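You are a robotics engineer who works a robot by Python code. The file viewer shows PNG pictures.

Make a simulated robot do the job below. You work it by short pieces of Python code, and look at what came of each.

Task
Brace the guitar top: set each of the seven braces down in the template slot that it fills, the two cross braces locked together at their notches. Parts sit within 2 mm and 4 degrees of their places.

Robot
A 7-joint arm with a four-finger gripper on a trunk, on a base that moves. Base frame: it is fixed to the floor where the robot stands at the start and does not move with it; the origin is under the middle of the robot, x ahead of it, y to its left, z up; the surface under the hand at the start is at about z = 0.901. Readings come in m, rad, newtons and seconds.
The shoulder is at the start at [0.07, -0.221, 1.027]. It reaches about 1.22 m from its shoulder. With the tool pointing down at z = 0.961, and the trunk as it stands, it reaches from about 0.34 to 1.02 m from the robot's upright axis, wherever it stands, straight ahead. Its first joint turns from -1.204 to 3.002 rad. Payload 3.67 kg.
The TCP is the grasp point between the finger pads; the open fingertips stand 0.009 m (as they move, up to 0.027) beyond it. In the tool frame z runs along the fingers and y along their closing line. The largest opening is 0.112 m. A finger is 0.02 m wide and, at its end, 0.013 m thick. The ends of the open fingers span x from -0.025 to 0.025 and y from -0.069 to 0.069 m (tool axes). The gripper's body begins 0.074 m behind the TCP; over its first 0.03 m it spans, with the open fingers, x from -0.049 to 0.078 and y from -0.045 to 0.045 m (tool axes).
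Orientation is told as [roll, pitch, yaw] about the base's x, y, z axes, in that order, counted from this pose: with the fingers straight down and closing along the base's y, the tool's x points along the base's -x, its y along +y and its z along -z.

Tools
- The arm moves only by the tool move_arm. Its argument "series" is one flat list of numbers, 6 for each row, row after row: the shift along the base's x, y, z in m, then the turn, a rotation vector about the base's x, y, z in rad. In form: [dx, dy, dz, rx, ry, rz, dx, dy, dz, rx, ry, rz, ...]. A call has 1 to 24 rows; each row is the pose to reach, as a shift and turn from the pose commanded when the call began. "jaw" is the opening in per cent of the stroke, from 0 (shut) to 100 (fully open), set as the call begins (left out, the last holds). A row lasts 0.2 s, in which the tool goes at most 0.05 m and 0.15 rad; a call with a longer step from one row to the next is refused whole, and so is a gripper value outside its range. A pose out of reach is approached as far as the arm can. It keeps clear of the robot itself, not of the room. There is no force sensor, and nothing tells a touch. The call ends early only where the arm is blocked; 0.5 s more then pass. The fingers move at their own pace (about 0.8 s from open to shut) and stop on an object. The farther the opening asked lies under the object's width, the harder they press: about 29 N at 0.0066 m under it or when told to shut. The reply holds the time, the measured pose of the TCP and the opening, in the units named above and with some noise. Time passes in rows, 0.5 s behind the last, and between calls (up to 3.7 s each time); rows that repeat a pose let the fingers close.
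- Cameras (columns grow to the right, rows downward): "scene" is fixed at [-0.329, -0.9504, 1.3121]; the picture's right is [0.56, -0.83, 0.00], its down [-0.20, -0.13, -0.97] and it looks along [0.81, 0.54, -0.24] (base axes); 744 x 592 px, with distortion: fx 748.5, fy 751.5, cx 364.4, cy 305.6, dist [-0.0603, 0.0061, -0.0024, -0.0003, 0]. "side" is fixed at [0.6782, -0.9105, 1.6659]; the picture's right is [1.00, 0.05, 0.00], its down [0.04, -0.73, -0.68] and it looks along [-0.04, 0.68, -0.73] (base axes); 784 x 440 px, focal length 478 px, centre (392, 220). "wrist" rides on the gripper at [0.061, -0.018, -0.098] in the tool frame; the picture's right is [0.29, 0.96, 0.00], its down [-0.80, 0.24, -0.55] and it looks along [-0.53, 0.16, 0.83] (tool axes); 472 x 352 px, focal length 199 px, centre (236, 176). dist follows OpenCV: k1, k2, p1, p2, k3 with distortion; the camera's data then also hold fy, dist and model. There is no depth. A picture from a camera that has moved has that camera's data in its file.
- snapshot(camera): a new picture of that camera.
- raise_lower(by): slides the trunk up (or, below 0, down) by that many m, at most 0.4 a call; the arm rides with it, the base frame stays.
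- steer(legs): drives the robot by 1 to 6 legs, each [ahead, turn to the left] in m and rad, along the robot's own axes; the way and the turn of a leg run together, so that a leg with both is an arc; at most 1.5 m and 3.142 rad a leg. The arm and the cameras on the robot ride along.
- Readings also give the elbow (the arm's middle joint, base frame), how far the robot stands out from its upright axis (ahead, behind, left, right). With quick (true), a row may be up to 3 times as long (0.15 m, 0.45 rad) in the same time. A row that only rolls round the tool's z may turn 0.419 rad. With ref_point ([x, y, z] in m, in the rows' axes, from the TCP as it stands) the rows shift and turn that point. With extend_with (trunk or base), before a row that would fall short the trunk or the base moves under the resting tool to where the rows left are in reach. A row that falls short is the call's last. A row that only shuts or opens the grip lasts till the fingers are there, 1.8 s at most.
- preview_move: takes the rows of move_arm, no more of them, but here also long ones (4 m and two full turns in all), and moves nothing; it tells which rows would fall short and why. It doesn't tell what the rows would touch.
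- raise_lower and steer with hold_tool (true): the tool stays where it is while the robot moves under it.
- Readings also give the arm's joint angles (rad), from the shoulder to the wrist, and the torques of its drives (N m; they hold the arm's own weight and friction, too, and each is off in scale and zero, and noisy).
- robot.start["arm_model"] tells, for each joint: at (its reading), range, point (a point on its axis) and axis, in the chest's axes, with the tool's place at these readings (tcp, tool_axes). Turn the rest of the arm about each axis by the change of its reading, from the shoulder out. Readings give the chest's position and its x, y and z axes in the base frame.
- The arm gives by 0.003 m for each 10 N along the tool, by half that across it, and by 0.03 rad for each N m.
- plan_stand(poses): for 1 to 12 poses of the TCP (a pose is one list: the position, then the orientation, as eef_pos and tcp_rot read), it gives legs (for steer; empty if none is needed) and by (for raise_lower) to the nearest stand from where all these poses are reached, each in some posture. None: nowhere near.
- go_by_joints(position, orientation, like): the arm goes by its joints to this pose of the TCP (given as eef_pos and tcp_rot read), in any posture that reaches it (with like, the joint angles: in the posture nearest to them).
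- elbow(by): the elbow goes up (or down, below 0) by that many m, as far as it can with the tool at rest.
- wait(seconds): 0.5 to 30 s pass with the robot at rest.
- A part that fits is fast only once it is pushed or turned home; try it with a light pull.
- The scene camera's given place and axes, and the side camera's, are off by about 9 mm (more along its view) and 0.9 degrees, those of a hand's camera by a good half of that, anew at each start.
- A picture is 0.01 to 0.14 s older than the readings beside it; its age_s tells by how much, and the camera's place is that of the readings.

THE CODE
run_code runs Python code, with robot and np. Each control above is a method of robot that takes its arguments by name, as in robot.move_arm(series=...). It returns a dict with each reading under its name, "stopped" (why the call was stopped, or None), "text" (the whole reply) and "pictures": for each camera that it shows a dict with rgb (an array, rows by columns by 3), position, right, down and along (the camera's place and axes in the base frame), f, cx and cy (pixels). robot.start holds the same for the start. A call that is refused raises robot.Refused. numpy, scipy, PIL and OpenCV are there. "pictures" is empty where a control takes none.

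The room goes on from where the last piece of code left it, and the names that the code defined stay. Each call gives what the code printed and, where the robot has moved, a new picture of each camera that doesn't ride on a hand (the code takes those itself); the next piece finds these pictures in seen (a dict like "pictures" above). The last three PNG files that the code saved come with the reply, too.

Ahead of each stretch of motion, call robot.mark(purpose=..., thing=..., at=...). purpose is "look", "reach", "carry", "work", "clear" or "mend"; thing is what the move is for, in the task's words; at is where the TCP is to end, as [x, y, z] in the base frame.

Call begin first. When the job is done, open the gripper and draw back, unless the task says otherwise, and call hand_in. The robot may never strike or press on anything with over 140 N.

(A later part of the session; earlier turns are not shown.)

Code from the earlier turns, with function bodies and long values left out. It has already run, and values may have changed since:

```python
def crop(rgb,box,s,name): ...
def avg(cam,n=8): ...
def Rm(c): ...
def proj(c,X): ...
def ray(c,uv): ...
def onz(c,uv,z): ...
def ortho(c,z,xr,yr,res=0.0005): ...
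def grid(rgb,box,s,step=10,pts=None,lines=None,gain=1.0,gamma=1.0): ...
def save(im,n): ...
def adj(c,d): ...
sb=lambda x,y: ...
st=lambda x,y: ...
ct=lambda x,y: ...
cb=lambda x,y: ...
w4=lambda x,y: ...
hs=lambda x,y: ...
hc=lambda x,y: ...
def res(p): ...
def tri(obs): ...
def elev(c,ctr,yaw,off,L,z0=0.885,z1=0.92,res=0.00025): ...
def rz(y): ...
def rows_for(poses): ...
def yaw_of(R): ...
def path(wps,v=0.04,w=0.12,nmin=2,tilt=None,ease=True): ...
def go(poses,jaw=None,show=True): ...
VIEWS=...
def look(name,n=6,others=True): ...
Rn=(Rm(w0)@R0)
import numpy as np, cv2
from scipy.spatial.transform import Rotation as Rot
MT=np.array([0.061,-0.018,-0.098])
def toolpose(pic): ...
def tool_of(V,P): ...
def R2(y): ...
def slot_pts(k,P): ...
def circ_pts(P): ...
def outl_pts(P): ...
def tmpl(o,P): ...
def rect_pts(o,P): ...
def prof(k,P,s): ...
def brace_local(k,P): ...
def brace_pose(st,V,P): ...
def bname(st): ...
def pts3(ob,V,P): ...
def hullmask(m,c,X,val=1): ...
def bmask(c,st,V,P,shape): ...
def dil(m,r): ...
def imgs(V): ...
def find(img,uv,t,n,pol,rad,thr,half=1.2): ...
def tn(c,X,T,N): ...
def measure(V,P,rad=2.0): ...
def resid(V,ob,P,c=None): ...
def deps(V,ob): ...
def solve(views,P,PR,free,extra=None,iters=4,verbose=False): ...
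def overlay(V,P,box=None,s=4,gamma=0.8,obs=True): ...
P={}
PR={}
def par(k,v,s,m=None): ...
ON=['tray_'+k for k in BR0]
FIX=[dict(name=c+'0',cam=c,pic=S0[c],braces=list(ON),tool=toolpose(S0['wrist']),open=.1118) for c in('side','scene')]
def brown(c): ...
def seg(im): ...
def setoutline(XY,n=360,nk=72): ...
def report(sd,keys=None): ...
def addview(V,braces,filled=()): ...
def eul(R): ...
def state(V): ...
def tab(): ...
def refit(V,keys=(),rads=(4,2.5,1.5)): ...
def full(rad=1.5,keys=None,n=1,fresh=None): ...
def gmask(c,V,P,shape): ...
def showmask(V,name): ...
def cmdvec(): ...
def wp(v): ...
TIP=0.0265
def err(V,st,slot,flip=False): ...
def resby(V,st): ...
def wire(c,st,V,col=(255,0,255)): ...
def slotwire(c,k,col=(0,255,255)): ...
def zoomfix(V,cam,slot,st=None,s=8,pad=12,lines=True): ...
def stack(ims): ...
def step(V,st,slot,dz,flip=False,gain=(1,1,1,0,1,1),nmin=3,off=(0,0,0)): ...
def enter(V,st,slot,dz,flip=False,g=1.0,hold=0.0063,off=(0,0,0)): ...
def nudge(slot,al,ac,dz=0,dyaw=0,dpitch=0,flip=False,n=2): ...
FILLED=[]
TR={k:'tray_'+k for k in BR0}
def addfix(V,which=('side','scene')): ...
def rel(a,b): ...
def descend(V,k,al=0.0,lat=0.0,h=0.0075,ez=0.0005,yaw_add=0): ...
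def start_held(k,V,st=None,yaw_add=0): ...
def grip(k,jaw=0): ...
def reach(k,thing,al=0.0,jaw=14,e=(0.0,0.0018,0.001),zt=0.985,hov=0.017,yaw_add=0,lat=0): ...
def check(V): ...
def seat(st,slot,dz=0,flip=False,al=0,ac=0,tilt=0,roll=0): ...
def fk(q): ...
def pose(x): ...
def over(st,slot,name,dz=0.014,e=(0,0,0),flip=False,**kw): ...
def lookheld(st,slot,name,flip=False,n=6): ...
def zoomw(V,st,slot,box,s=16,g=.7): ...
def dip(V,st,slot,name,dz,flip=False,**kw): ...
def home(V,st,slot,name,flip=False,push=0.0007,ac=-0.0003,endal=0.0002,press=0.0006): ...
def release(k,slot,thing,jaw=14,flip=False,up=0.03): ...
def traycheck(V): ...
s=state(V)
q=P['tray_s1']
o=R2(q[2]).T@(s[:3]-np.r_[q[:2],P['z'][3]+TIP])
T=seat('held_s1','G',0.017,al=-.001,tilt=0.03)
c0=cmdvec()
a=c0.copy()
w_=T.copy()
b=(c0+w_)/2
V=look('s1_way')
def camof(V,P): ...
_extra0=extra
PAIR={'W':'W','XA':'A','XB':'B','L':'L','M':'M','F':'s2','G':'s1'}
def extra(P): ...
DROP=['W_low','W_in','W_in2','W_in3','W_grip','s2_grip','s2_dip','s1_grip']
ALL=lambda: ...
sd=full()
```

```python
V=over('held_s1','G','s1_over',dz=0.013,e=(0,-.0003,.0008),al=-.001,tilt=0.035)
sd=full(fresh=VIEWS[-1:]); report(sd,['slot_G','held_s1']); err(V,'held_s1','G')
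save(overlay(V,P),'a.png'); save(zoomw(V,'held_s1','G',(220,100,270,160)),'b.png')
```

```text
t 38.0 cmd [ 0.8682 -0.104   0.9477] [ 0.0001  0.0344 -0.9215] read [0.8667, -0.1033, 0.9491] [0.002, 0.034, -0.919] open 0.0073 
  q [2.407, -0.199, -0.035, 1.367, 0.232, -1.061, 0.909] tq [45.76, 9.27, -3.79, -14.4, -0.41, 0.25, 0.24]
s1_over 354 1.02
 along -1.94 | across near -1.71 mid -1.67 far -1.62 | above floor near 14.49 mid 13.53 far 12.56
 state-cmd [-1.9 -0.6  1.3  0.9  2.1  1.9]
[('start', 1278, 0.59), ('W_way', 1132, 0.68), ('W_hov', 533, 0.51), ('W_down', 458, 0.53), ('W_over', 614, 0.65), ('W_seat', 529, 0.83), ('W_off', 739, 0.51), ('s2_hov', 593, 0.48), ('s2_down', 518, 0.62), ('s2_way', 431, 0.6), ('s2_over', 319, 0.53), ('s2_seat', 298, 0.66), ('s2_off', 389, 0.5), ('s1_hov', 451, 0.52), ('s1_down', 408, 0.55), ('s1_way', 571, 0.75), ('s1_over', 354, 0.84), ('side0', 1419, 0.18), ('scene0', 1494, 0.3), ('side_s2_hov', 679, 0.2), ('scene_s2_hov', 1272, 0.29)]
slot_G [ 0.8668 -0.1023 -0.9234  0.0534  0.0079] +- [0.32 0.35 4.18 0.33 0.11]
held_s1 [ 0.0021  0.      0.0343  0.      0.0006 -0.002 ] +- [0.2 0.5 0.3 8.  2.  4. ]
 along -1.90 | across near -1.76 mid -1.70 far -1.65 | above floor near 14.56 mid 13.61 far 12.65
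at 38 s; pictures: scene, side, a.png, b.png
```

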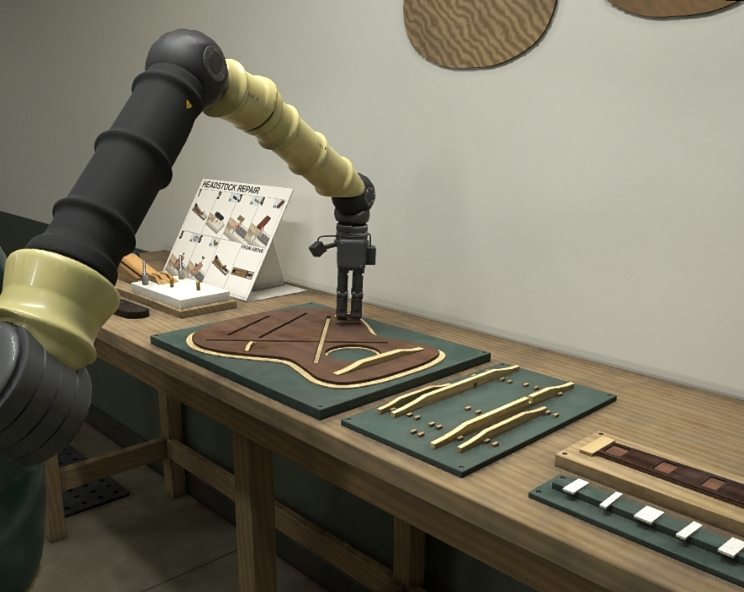

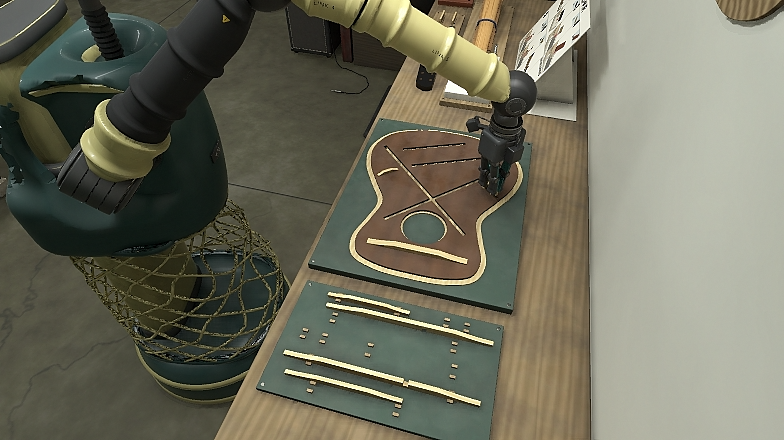

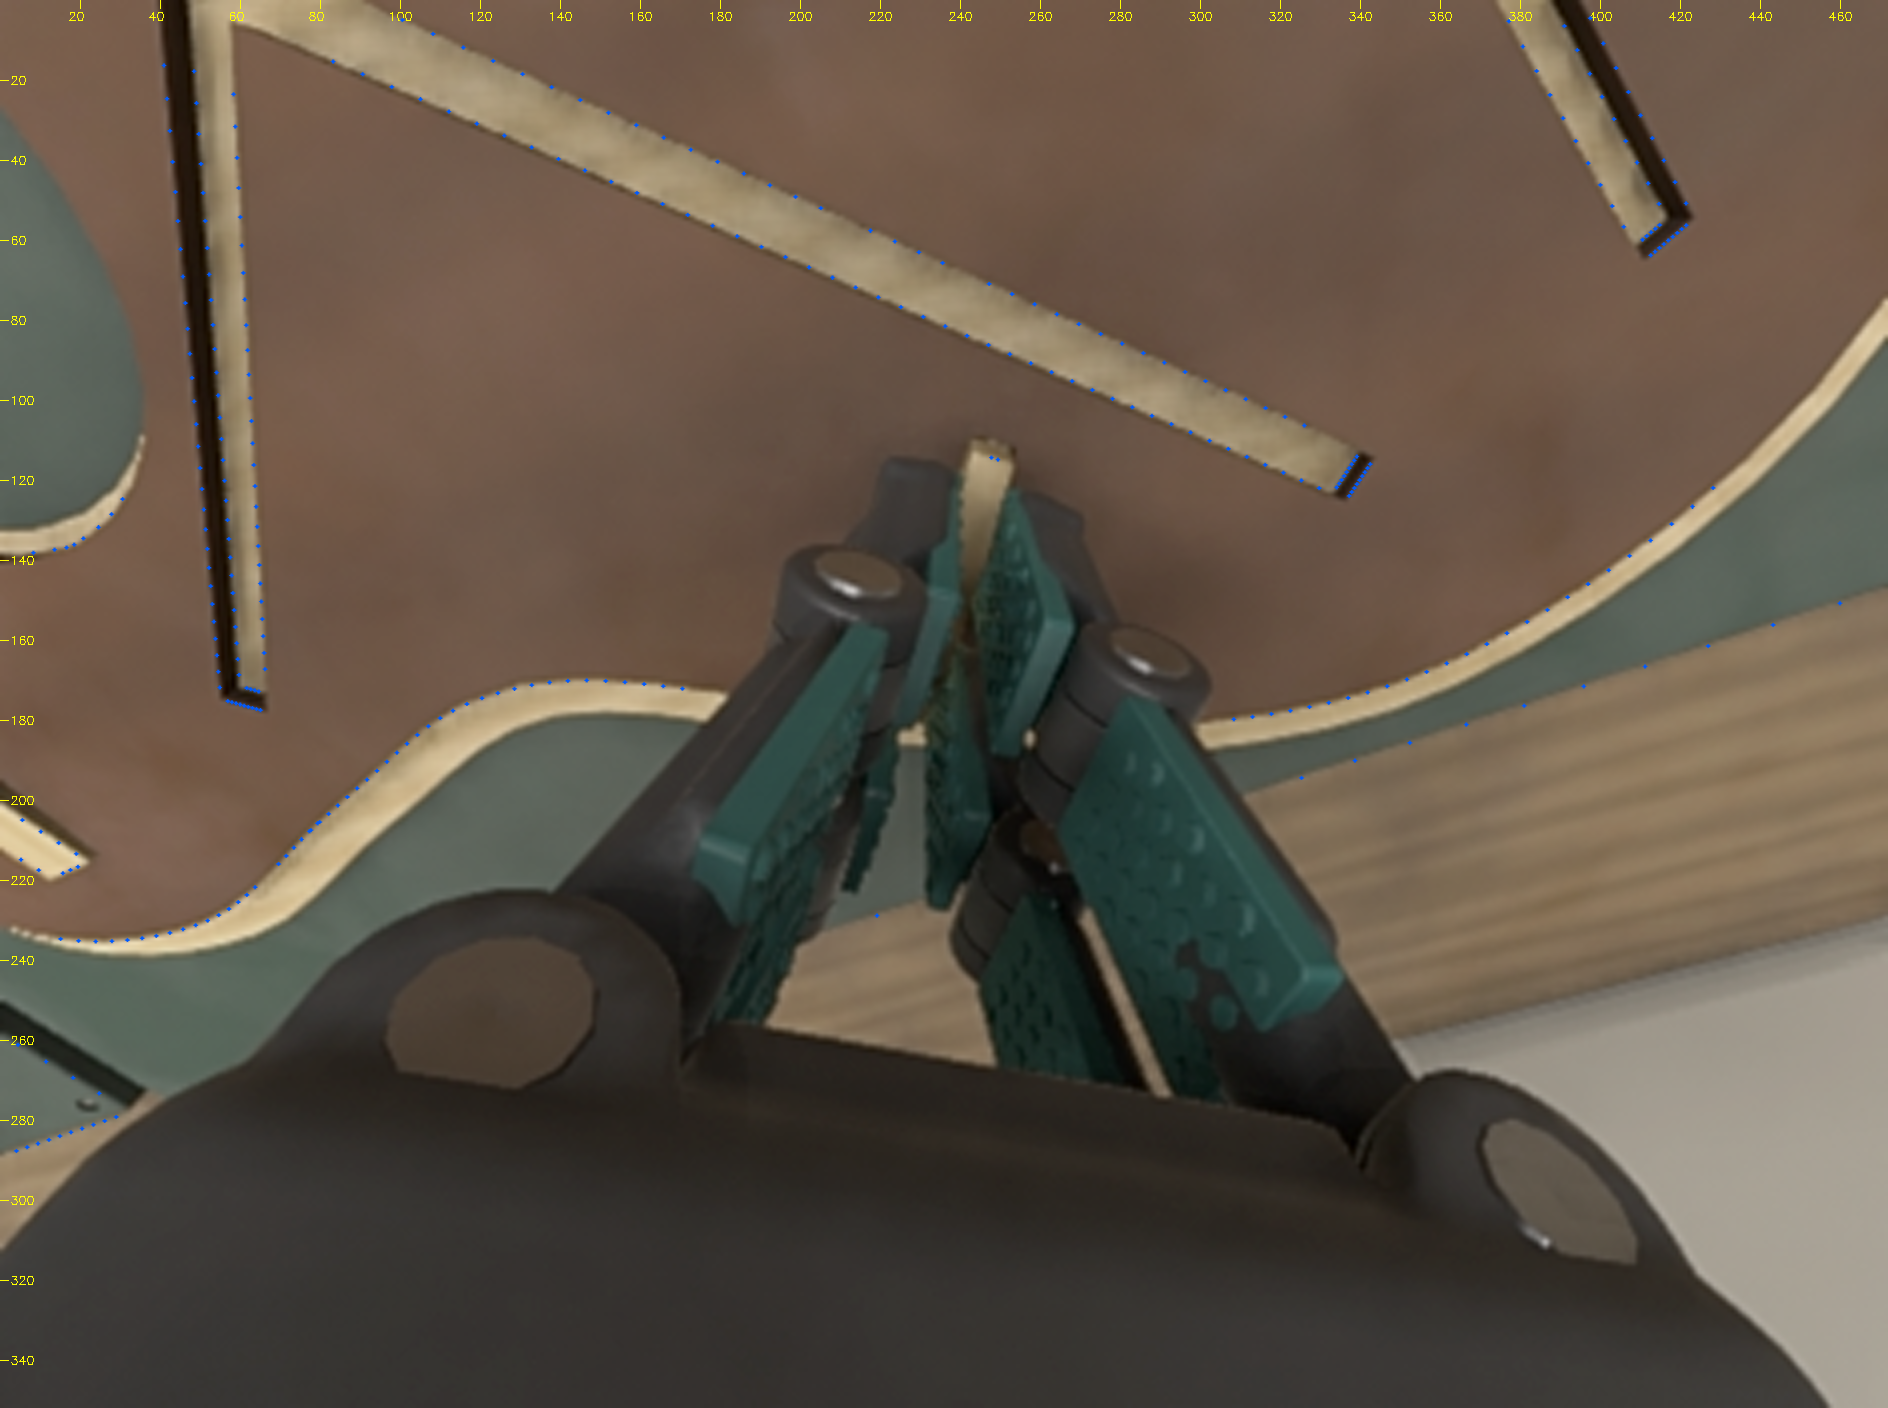

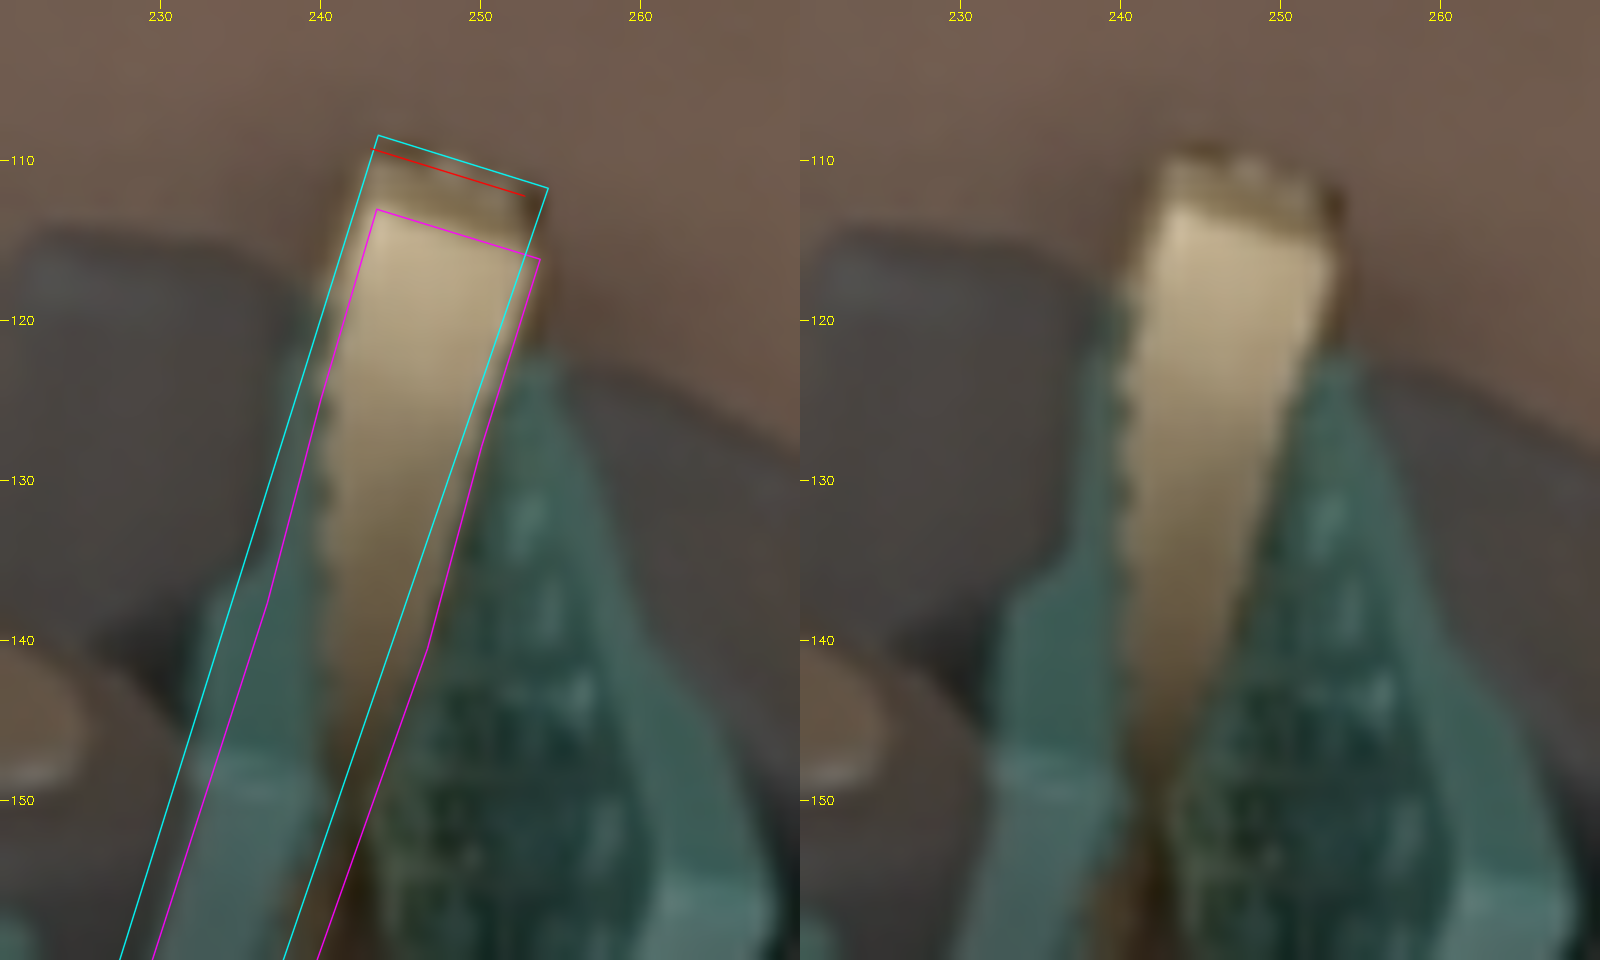

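```python
V=dip(V,'held_s1','G','s1_dip',0.0046,al=-.0011,ac=-.0005,tilt=0.037)
save(zoomw(V,'held_s1','G',(220,100,270,160)),'a.png')
```

```text
step [ 1.49  0.1  -9.01  0.    0.43 -2.19]
t 39.3 cmd [ 0.8697 -0.1039  0.9387] [ 0.0001  0.0348 -0.9237] read [0.8699, -0.104, 0.9397] [0.002, 0.034, -0.919] open 0.0073 
  q [2.395, -0.199, -0.035, 1.367, 0.232, -1.051, 0.909] tq [45.87, 8.18, -3.23, -14.4, -0.41, 0.16, 0.27]
s1_dip 333 0.84
 along -0.81 | across near -0.21 mid -0.15 far -0.09 | above floor near 5.30 mid 4.35 far 3.40
 state-cmd [-1.5 -0.5  1.1  2.   0.9  4.6]
at 39 s; pictures: scene, side, a.png
```

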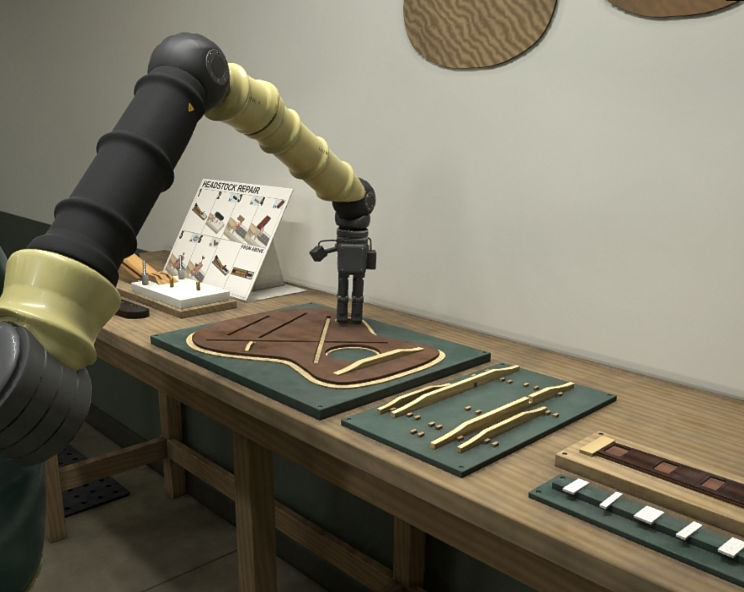

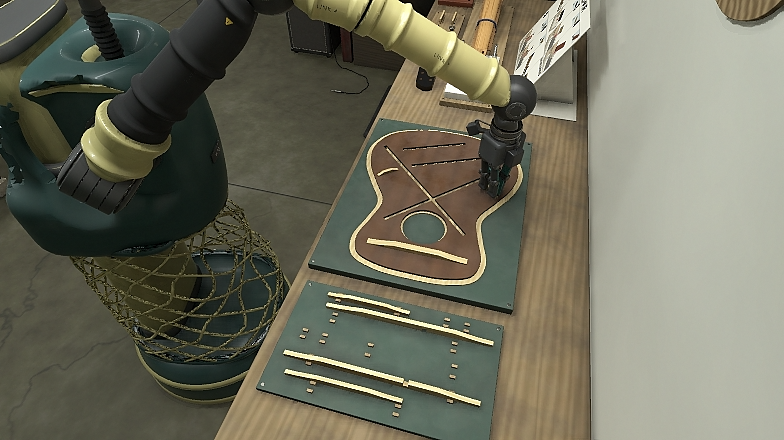

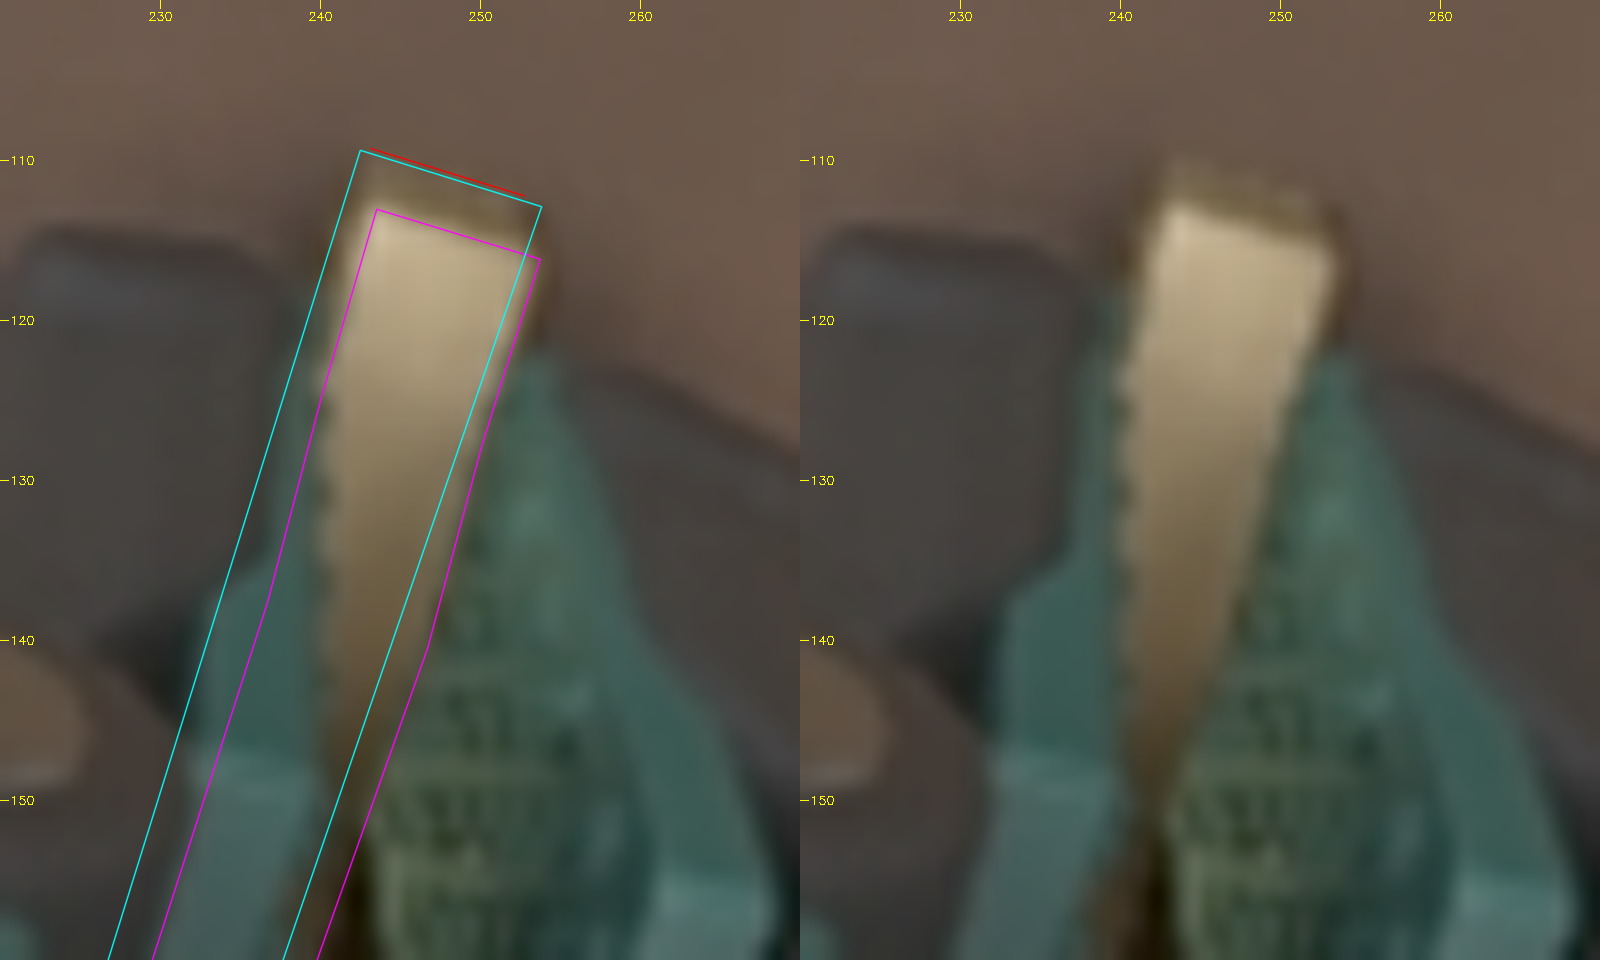

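```python
V=home(V,'held_s1','G','s1_seat',ac=0,press=0.0009)
save(zoomw(V,'held_s1','G',(220,100,270,160)),'a.png')
```

```text
t 40.5 cmd [ 0.8698 -0.1036  0.9335] [ 0.0001 -0.0015 -0.9259] read [0.8688, -0.102, 0.9352] [0.0, -0.002, -0.927] open 0.0073 
  q [2.398, -0.222, -0.047, 1.382, 0.225, -1.019, 0.923] tq [45.2, 9.92, -4.27, -13.9, -0.45, 0.15, 0.28]
s1_seat 336 0.78
 along 0.25 | across near -0.10 mid -0.22 far -0.34 | above floor near -0.75 mid -0.71 far -0.67
 state-cmd [-1.8 -0.7  1.3  0.8 -0.5  0. ]
at 41 s; pictures: scene, side, a.png
```

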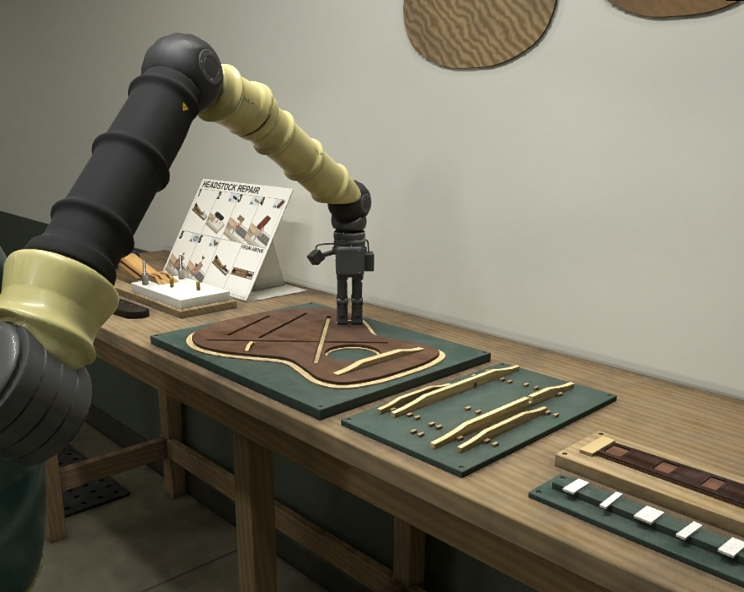

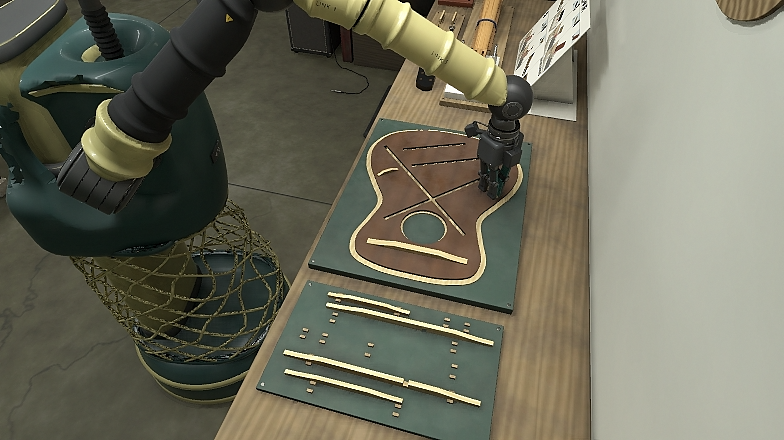

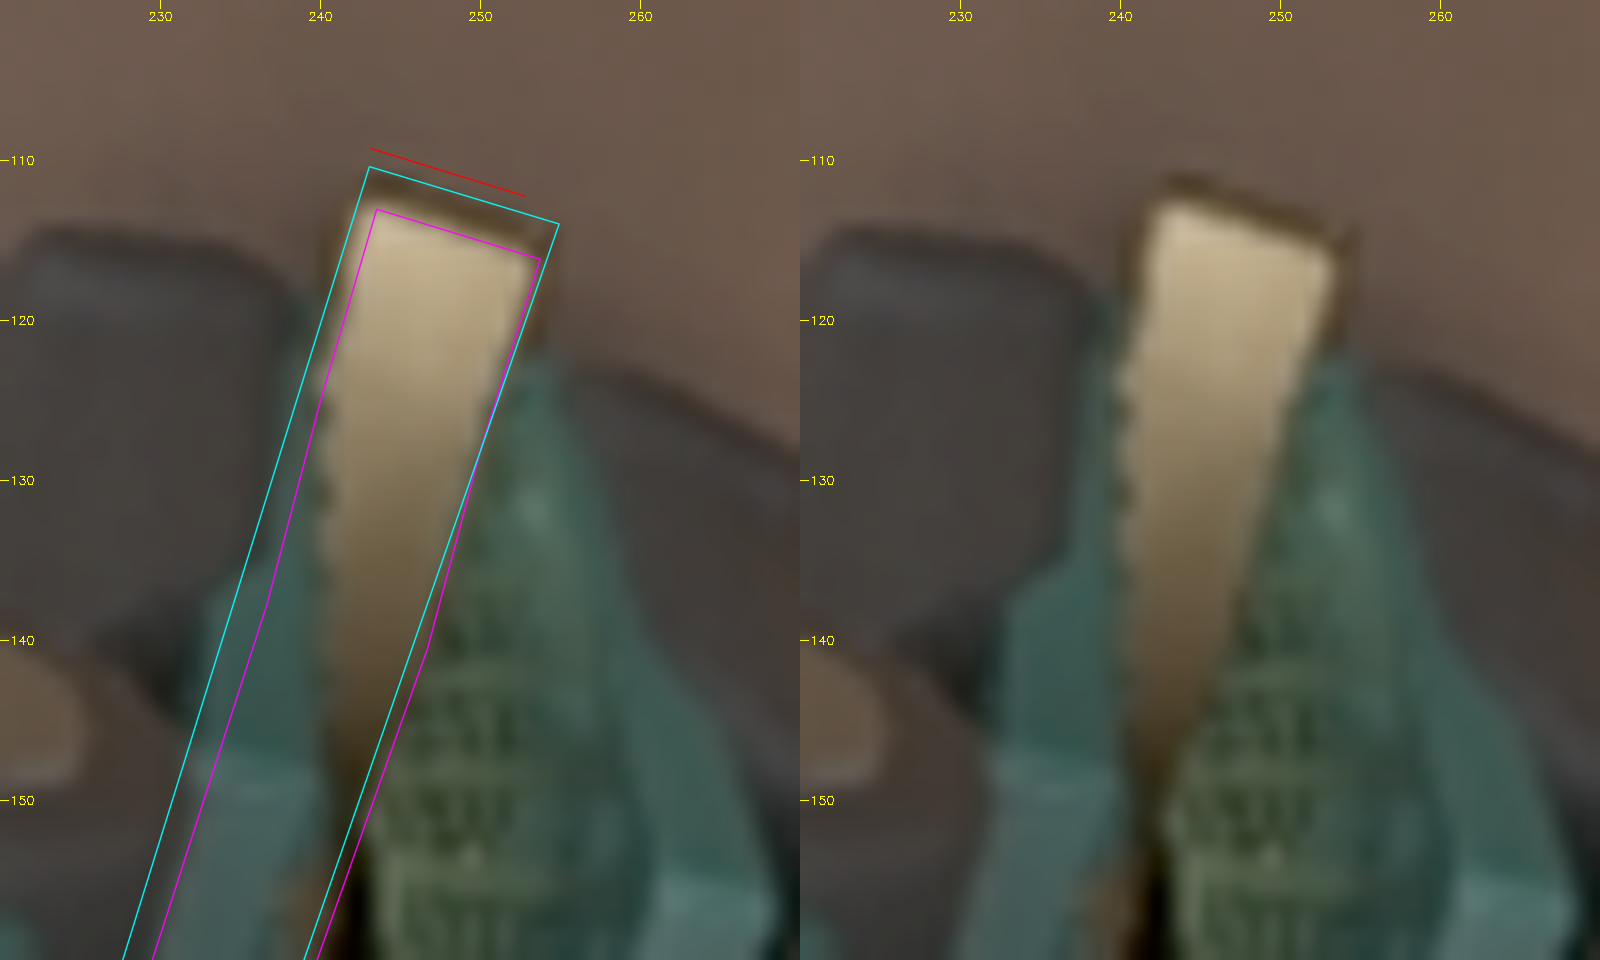

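```python
V=release('s1','G','second short finger brace')
save(zoomw(V,'set_s1','G',(205,85,265,175),10),'a.png')
F=traycheck(V)
n1=sum(len(o['i']) for o in F['obs'] if o['o']==TR['L'])
if n1>90:
    V=reach('L','longer tone bar',e=(0.0005,.002,.001))
    DROP+=['s1_dip','s2_seat','s1_seat','W_seat']
    sd=full(fresh=VIEWS[-2:]); report(sd,['z','tray_L','sh_L','set_s1','tray_A'])
    save(overlay(V,P),'b.png')
```

```text
t 42.4 cmd [ 0.8698 -0.1036  0.9635] [ 0.0001 -0.0015 -0.9259] read [0.8713, -0.1044, 0.9627] [0.0, -0.002, -0.927] open 0.0155 
  q [2.423, -0.218, -0.049, 1.358, 0.222, -1.066, 0.925] tq [46.52, 10.04, -4.47, -14.45, -0.52, 0.18, 0.24]
s1_off 405 0.89
s1_off 404 0.71
 along 0.31 | across near -0.42 mid -0.39 far -0.37 | above floor near -0.41 mid -0.40 far -0.40
{'tray_M': 113, 'tray_B_2': 222, 'tray_A': 170, 'tray_L': 106, 'set_W': 110, 'set_s2': 4, 'set_s1': 6}
t 47.1 cmd [ 0.5827 -0.5756  0.9398] [ 0.      0.     -0.2043] read [0.5814, -0.5757, 0.9393] [-0.002, -0.002, -0.202] open 0.0155 
  q [2.866, 0.435, -0.426, 1.915, -0.363, -0.813, -0.089] tq [25.79, -20.27, 5.26, -12.23, -0.37, 0.21, 0.27]
L_hov 359 0.7
state-cmd [ 0.0005  0.0019  0.0005 -0.0018 -0.0008  0.0031]
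{'tray_M': 66, 'tray_B_2': 62, 'tray_A': 78, 'tray_L': 62, 'set_W': 22, 'set_s2': 0, 'set_s1': 0}
[('start', 1278, 0.58), ('W_way', 1132, 0.69), ('W_hov', 533, 0.49), ('W_down', 458, 0.52), ('W_over', 614, 0.68), ('W_off', 739, 0.53), ('s2_hov', 593, 0.46), ('s2_down', 518, 0.63), ('s2_way', 431, 0.62), ('s2_over', 319, 0.57), ('s2_off', 389, 0.52), ('s1_hov', 451, 0.52), ('s1_down', 408, 0.55), ('s1_way', 571, 0.7), ('s1_over', 354, 0.72), ('s1_off', 404, 0.65), ('L_hov', 359, 0.7), ('side0', 1419, 0.18), ('scene0', 1494, 0.3), ('side_s2_hov', 679, 0.2), ('scene_s2_hov', 1272, 0.29)]
z [0.9064 0.9012 0.8975 0.8896] +- [0.37 0.37 0.38 0.37]
tray_L [ 0.5832 -0.5738 -0.2044] +- [0.34 0.32 0.87]
sh_L [0.2044 0.0067 0.0152 0.0085 0.056 ] +- [0.24 0.03 0.09 0.09 0.31]
set_s1 [ 0.8669 -0.1027 -0.9225 -0.0004 -0.0002 -0.0001] +- [0.5  0.38 4.74 1.75 9.59 9.94]
tray_A [ 0.6419 -0.5554 -0.2193] +- [0.38 0.3  0.85]
at 47 s; pictures: scene, side, a.png, b.png
```

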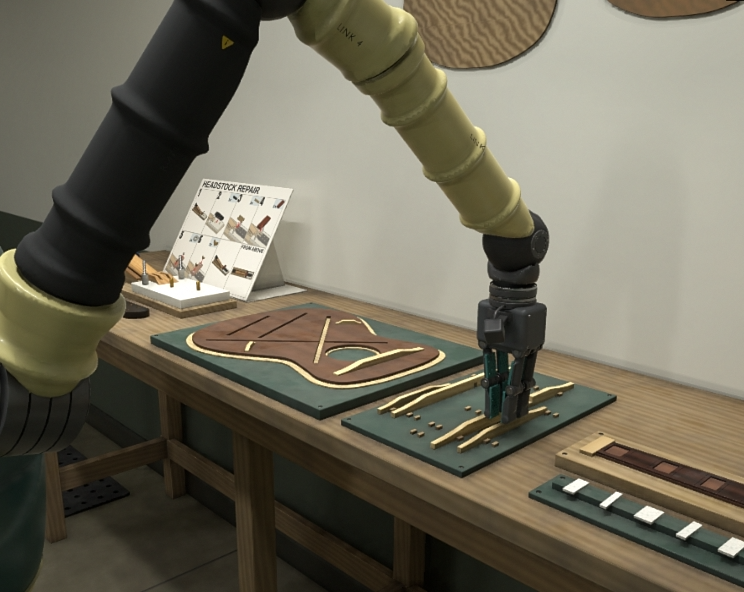

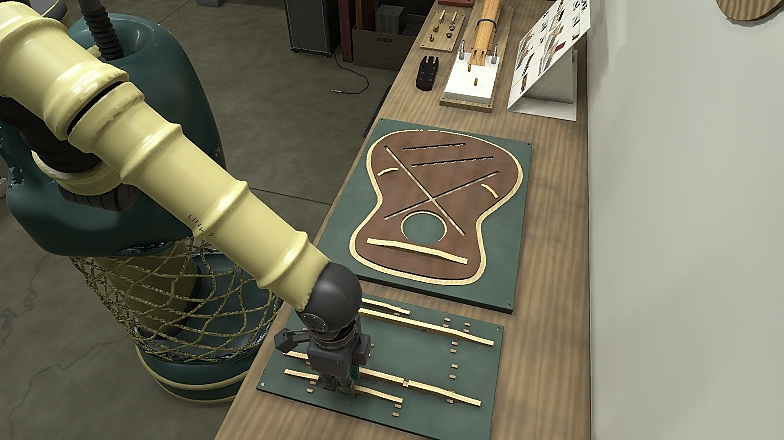

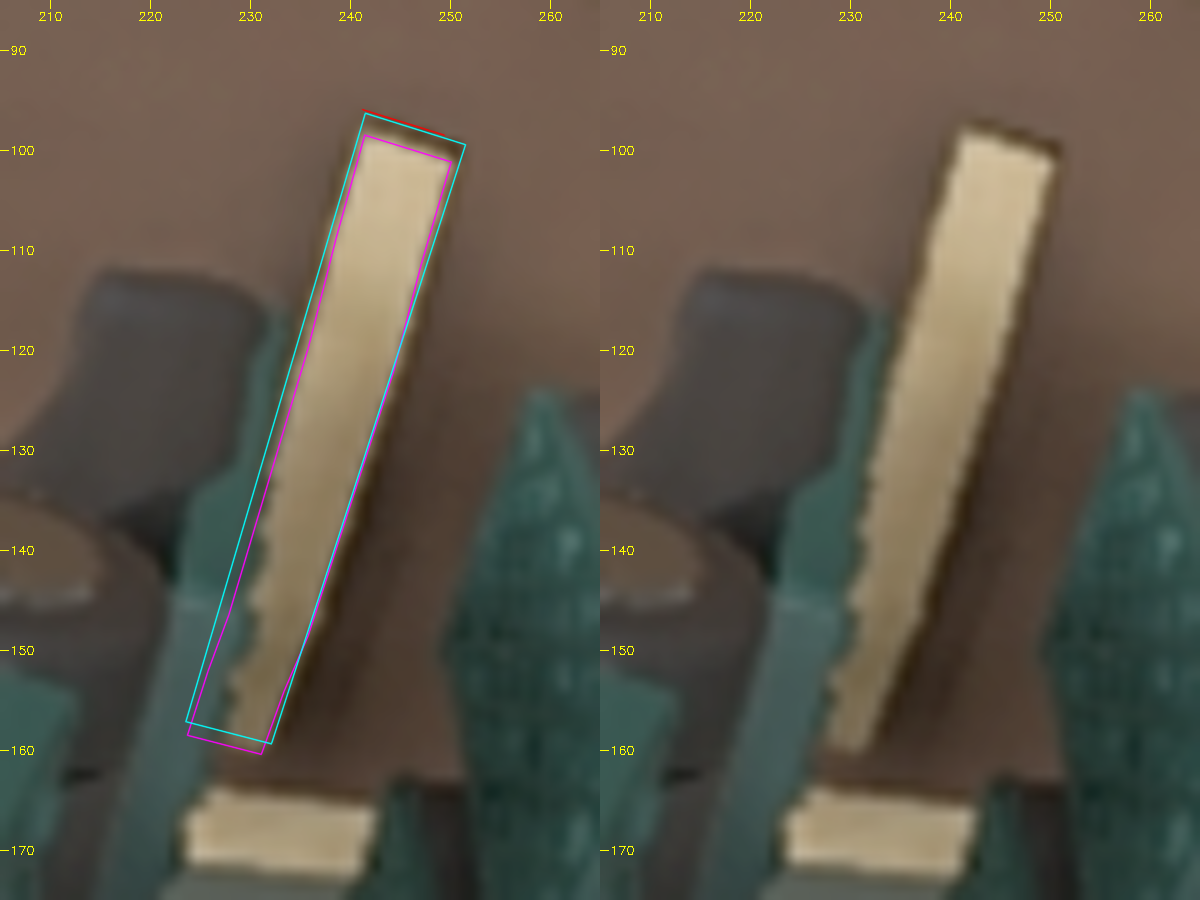

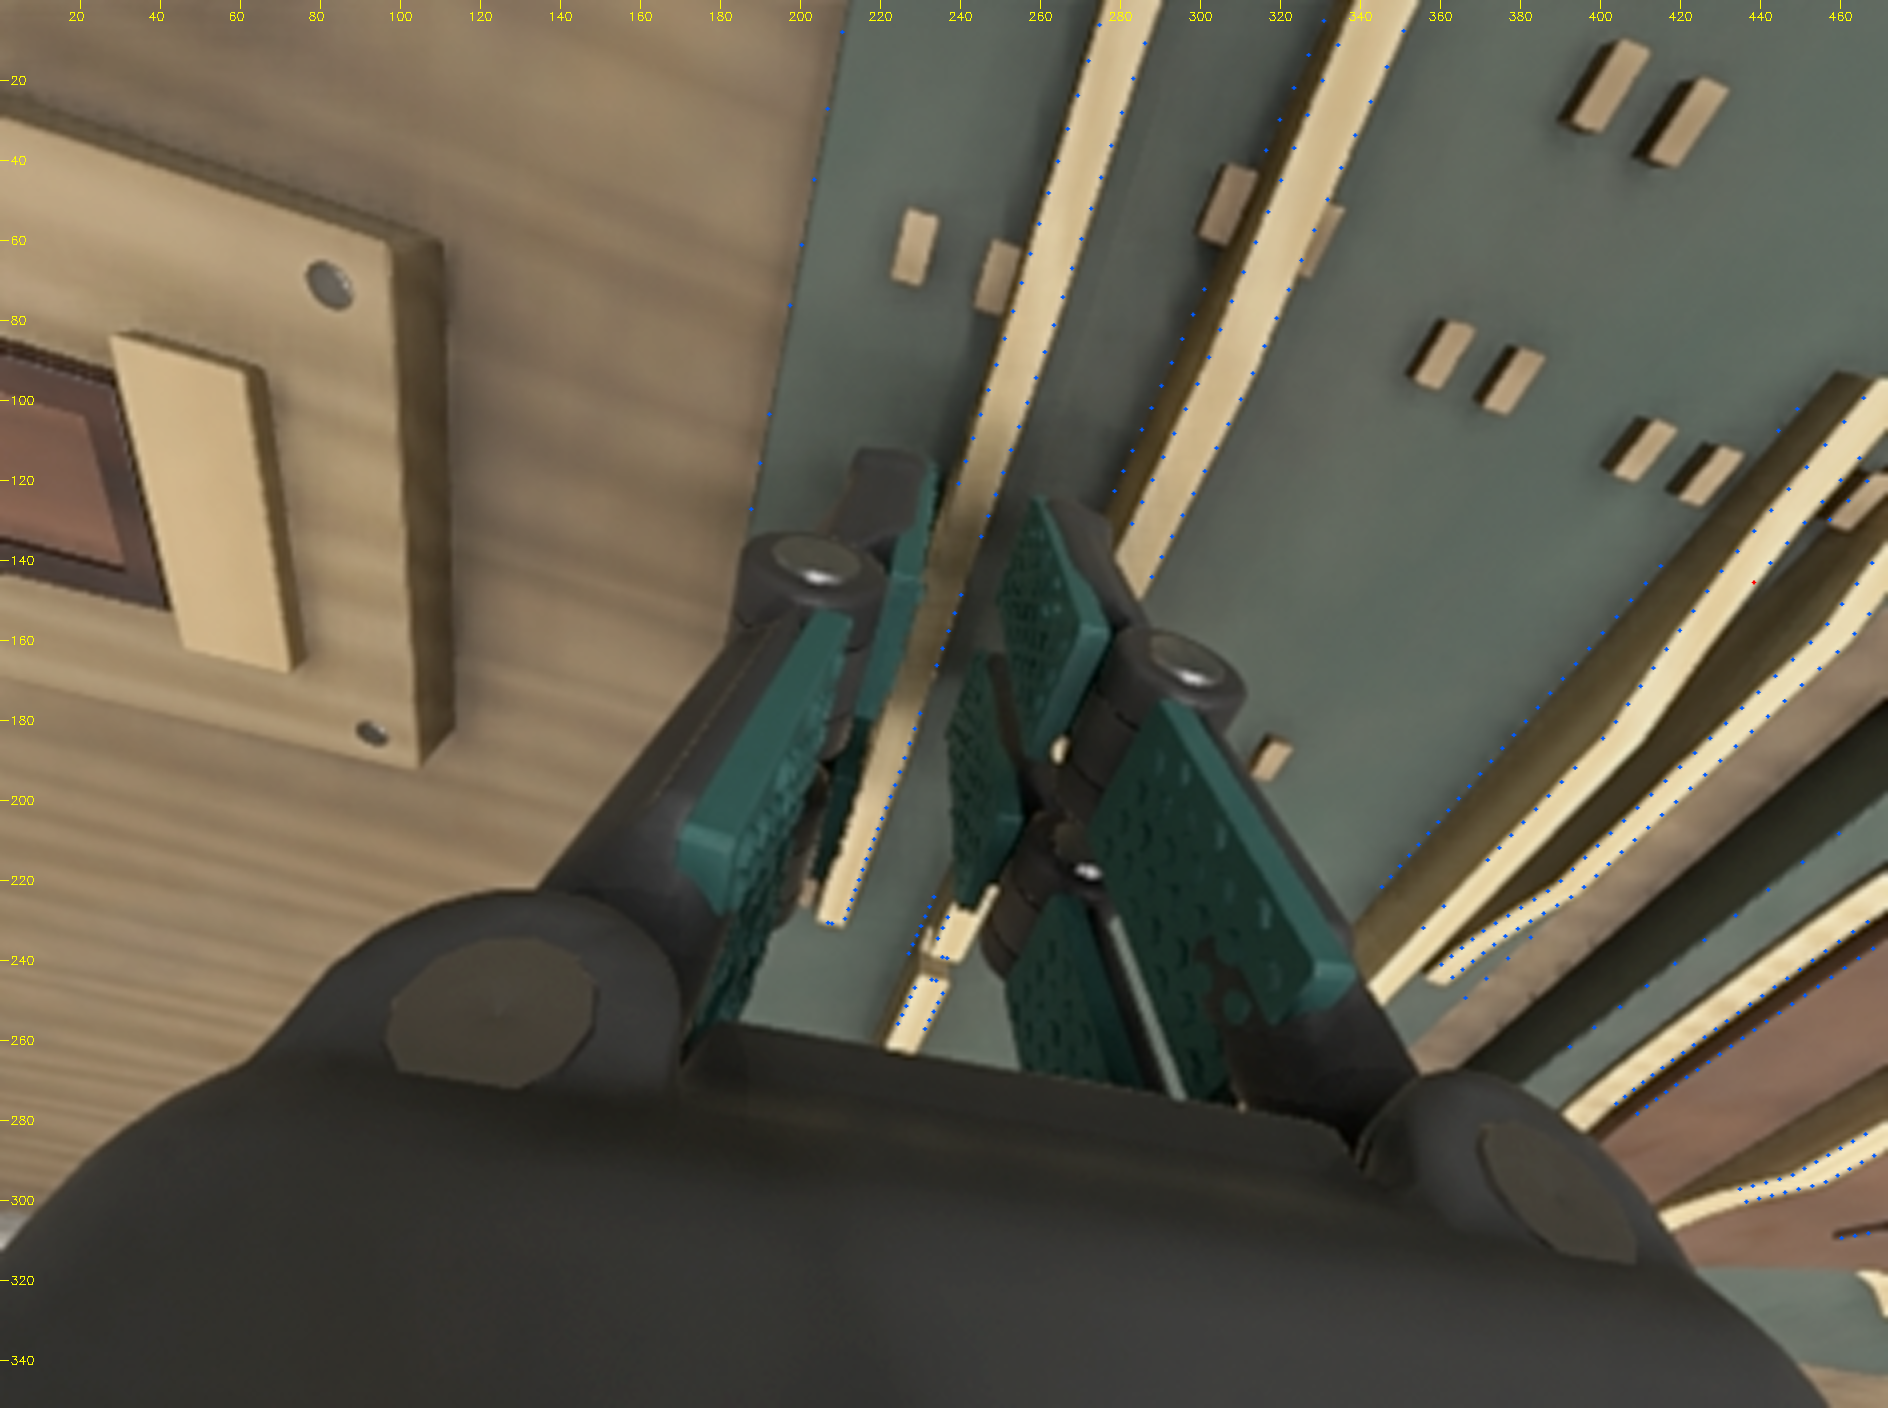

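```python
def offs(V,k):
    s=state(V); q=P[TR[k]]; o=R2(q[2]).T@(s[:3]-np.r_[q[:2],P['z'][3]+TIP]); print('hand from brace',np.round(o*1e3,2)); return o
V=descend(V,'L',lat=-0.0003,h=0.008); o=offs(V,'L')
if abs(o[1])<0.0016 and 0.007<o[2]<0.0098:
    V=grip('L',jaw=1); print(state(V)-state(VIEWS[-2])); resby(V,'held_L')
    showmask(V,'a.png')
```

```text
step [  0.1  -0.1 -16.7   0.9   0.4  -3.2]
t 48.6 cmd [ 0.5827 -0.5757  0.9231] [ 0.0009  0.0004 -0.2074] read [0.5825, -0.5743, 0.9242] [-0.002, -0.001, -0.208] open 0.0155 
  q [2.843, 0.438, -0.424, 1.922, -0.361, -0.784, -0.08] tq [27.17, -19.27, 4.85, -11.92, -0.39, 0.19, 0.21]
L_down 302 0.75
off target (along,across,z,roll,pitch,yaw) [ 0.58  1.25  1.27 -0.93 -0.6  -5.34]
hand from brace [0.58 0.95 8.77]
t 49.1 cmd [ 0.5827 -0.5757  0.9231] [ 0.0009  0.0004 -0.2074] read [0.5821, -0.5741, 0.9238] [0.0, -0.001, -0.21] open 0.0073 
  q [2.845, 0.438, -0.426, 1.923, -0.361, -0.782, -0.08] tq [27.02, -20.27, 5.04, -11.49, -0.42, 0.32, 0.24]
L_grip 216 0.77
as it lay [ 0.0002 -0.001   0.0348  0.0001  0.001   0.0058]
L_grip 254 0.73
held_L [ 0.0002 -0.      0.0347  0.0045  0.0012 -0.0006] +- [0.4  0.1  0.29 6.85 1.98 0.73]
[-0.0004  0.0002 -0.0005  0.0009 -0.0004 -0.0005]
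L_grip -83/3:-0.02 -79/3:-0.14 -75/3:-0.24 -71/3:-0.23 -67/3:-0.22 -63/3:-0.01 -60/3:-0.04 -56/3:-0.08 -52/3:-0.06 -48/3:-0.25 -44/3:0.02 -40/3:-0.07 -36/3:-0.01 -32/3:0.01 63/3:0.05 67/3:0.05 71/3:-0.03 75/3:-0.07 79/3:-0.04 83/3:0.01 87/3:0.02 91/3:-0.03 95/3:-0.09 99/3:-0.04 -79/-3:-0.06 -75/-3:-0.02 -71/-3:-0.10 -67/-3:0.02 -63/-3:-0.22 -60/-3:-0.14 -56/-3:-0.22 -52/-3:-0.13 -48/-3:-0.07 -44/-3:-0.21 -40/-3:-0.13 -36/-3:-0.22 -32/-3:0.03 -28/-3:-0.01
at 49 s; pictures: scene, side, a.png
```

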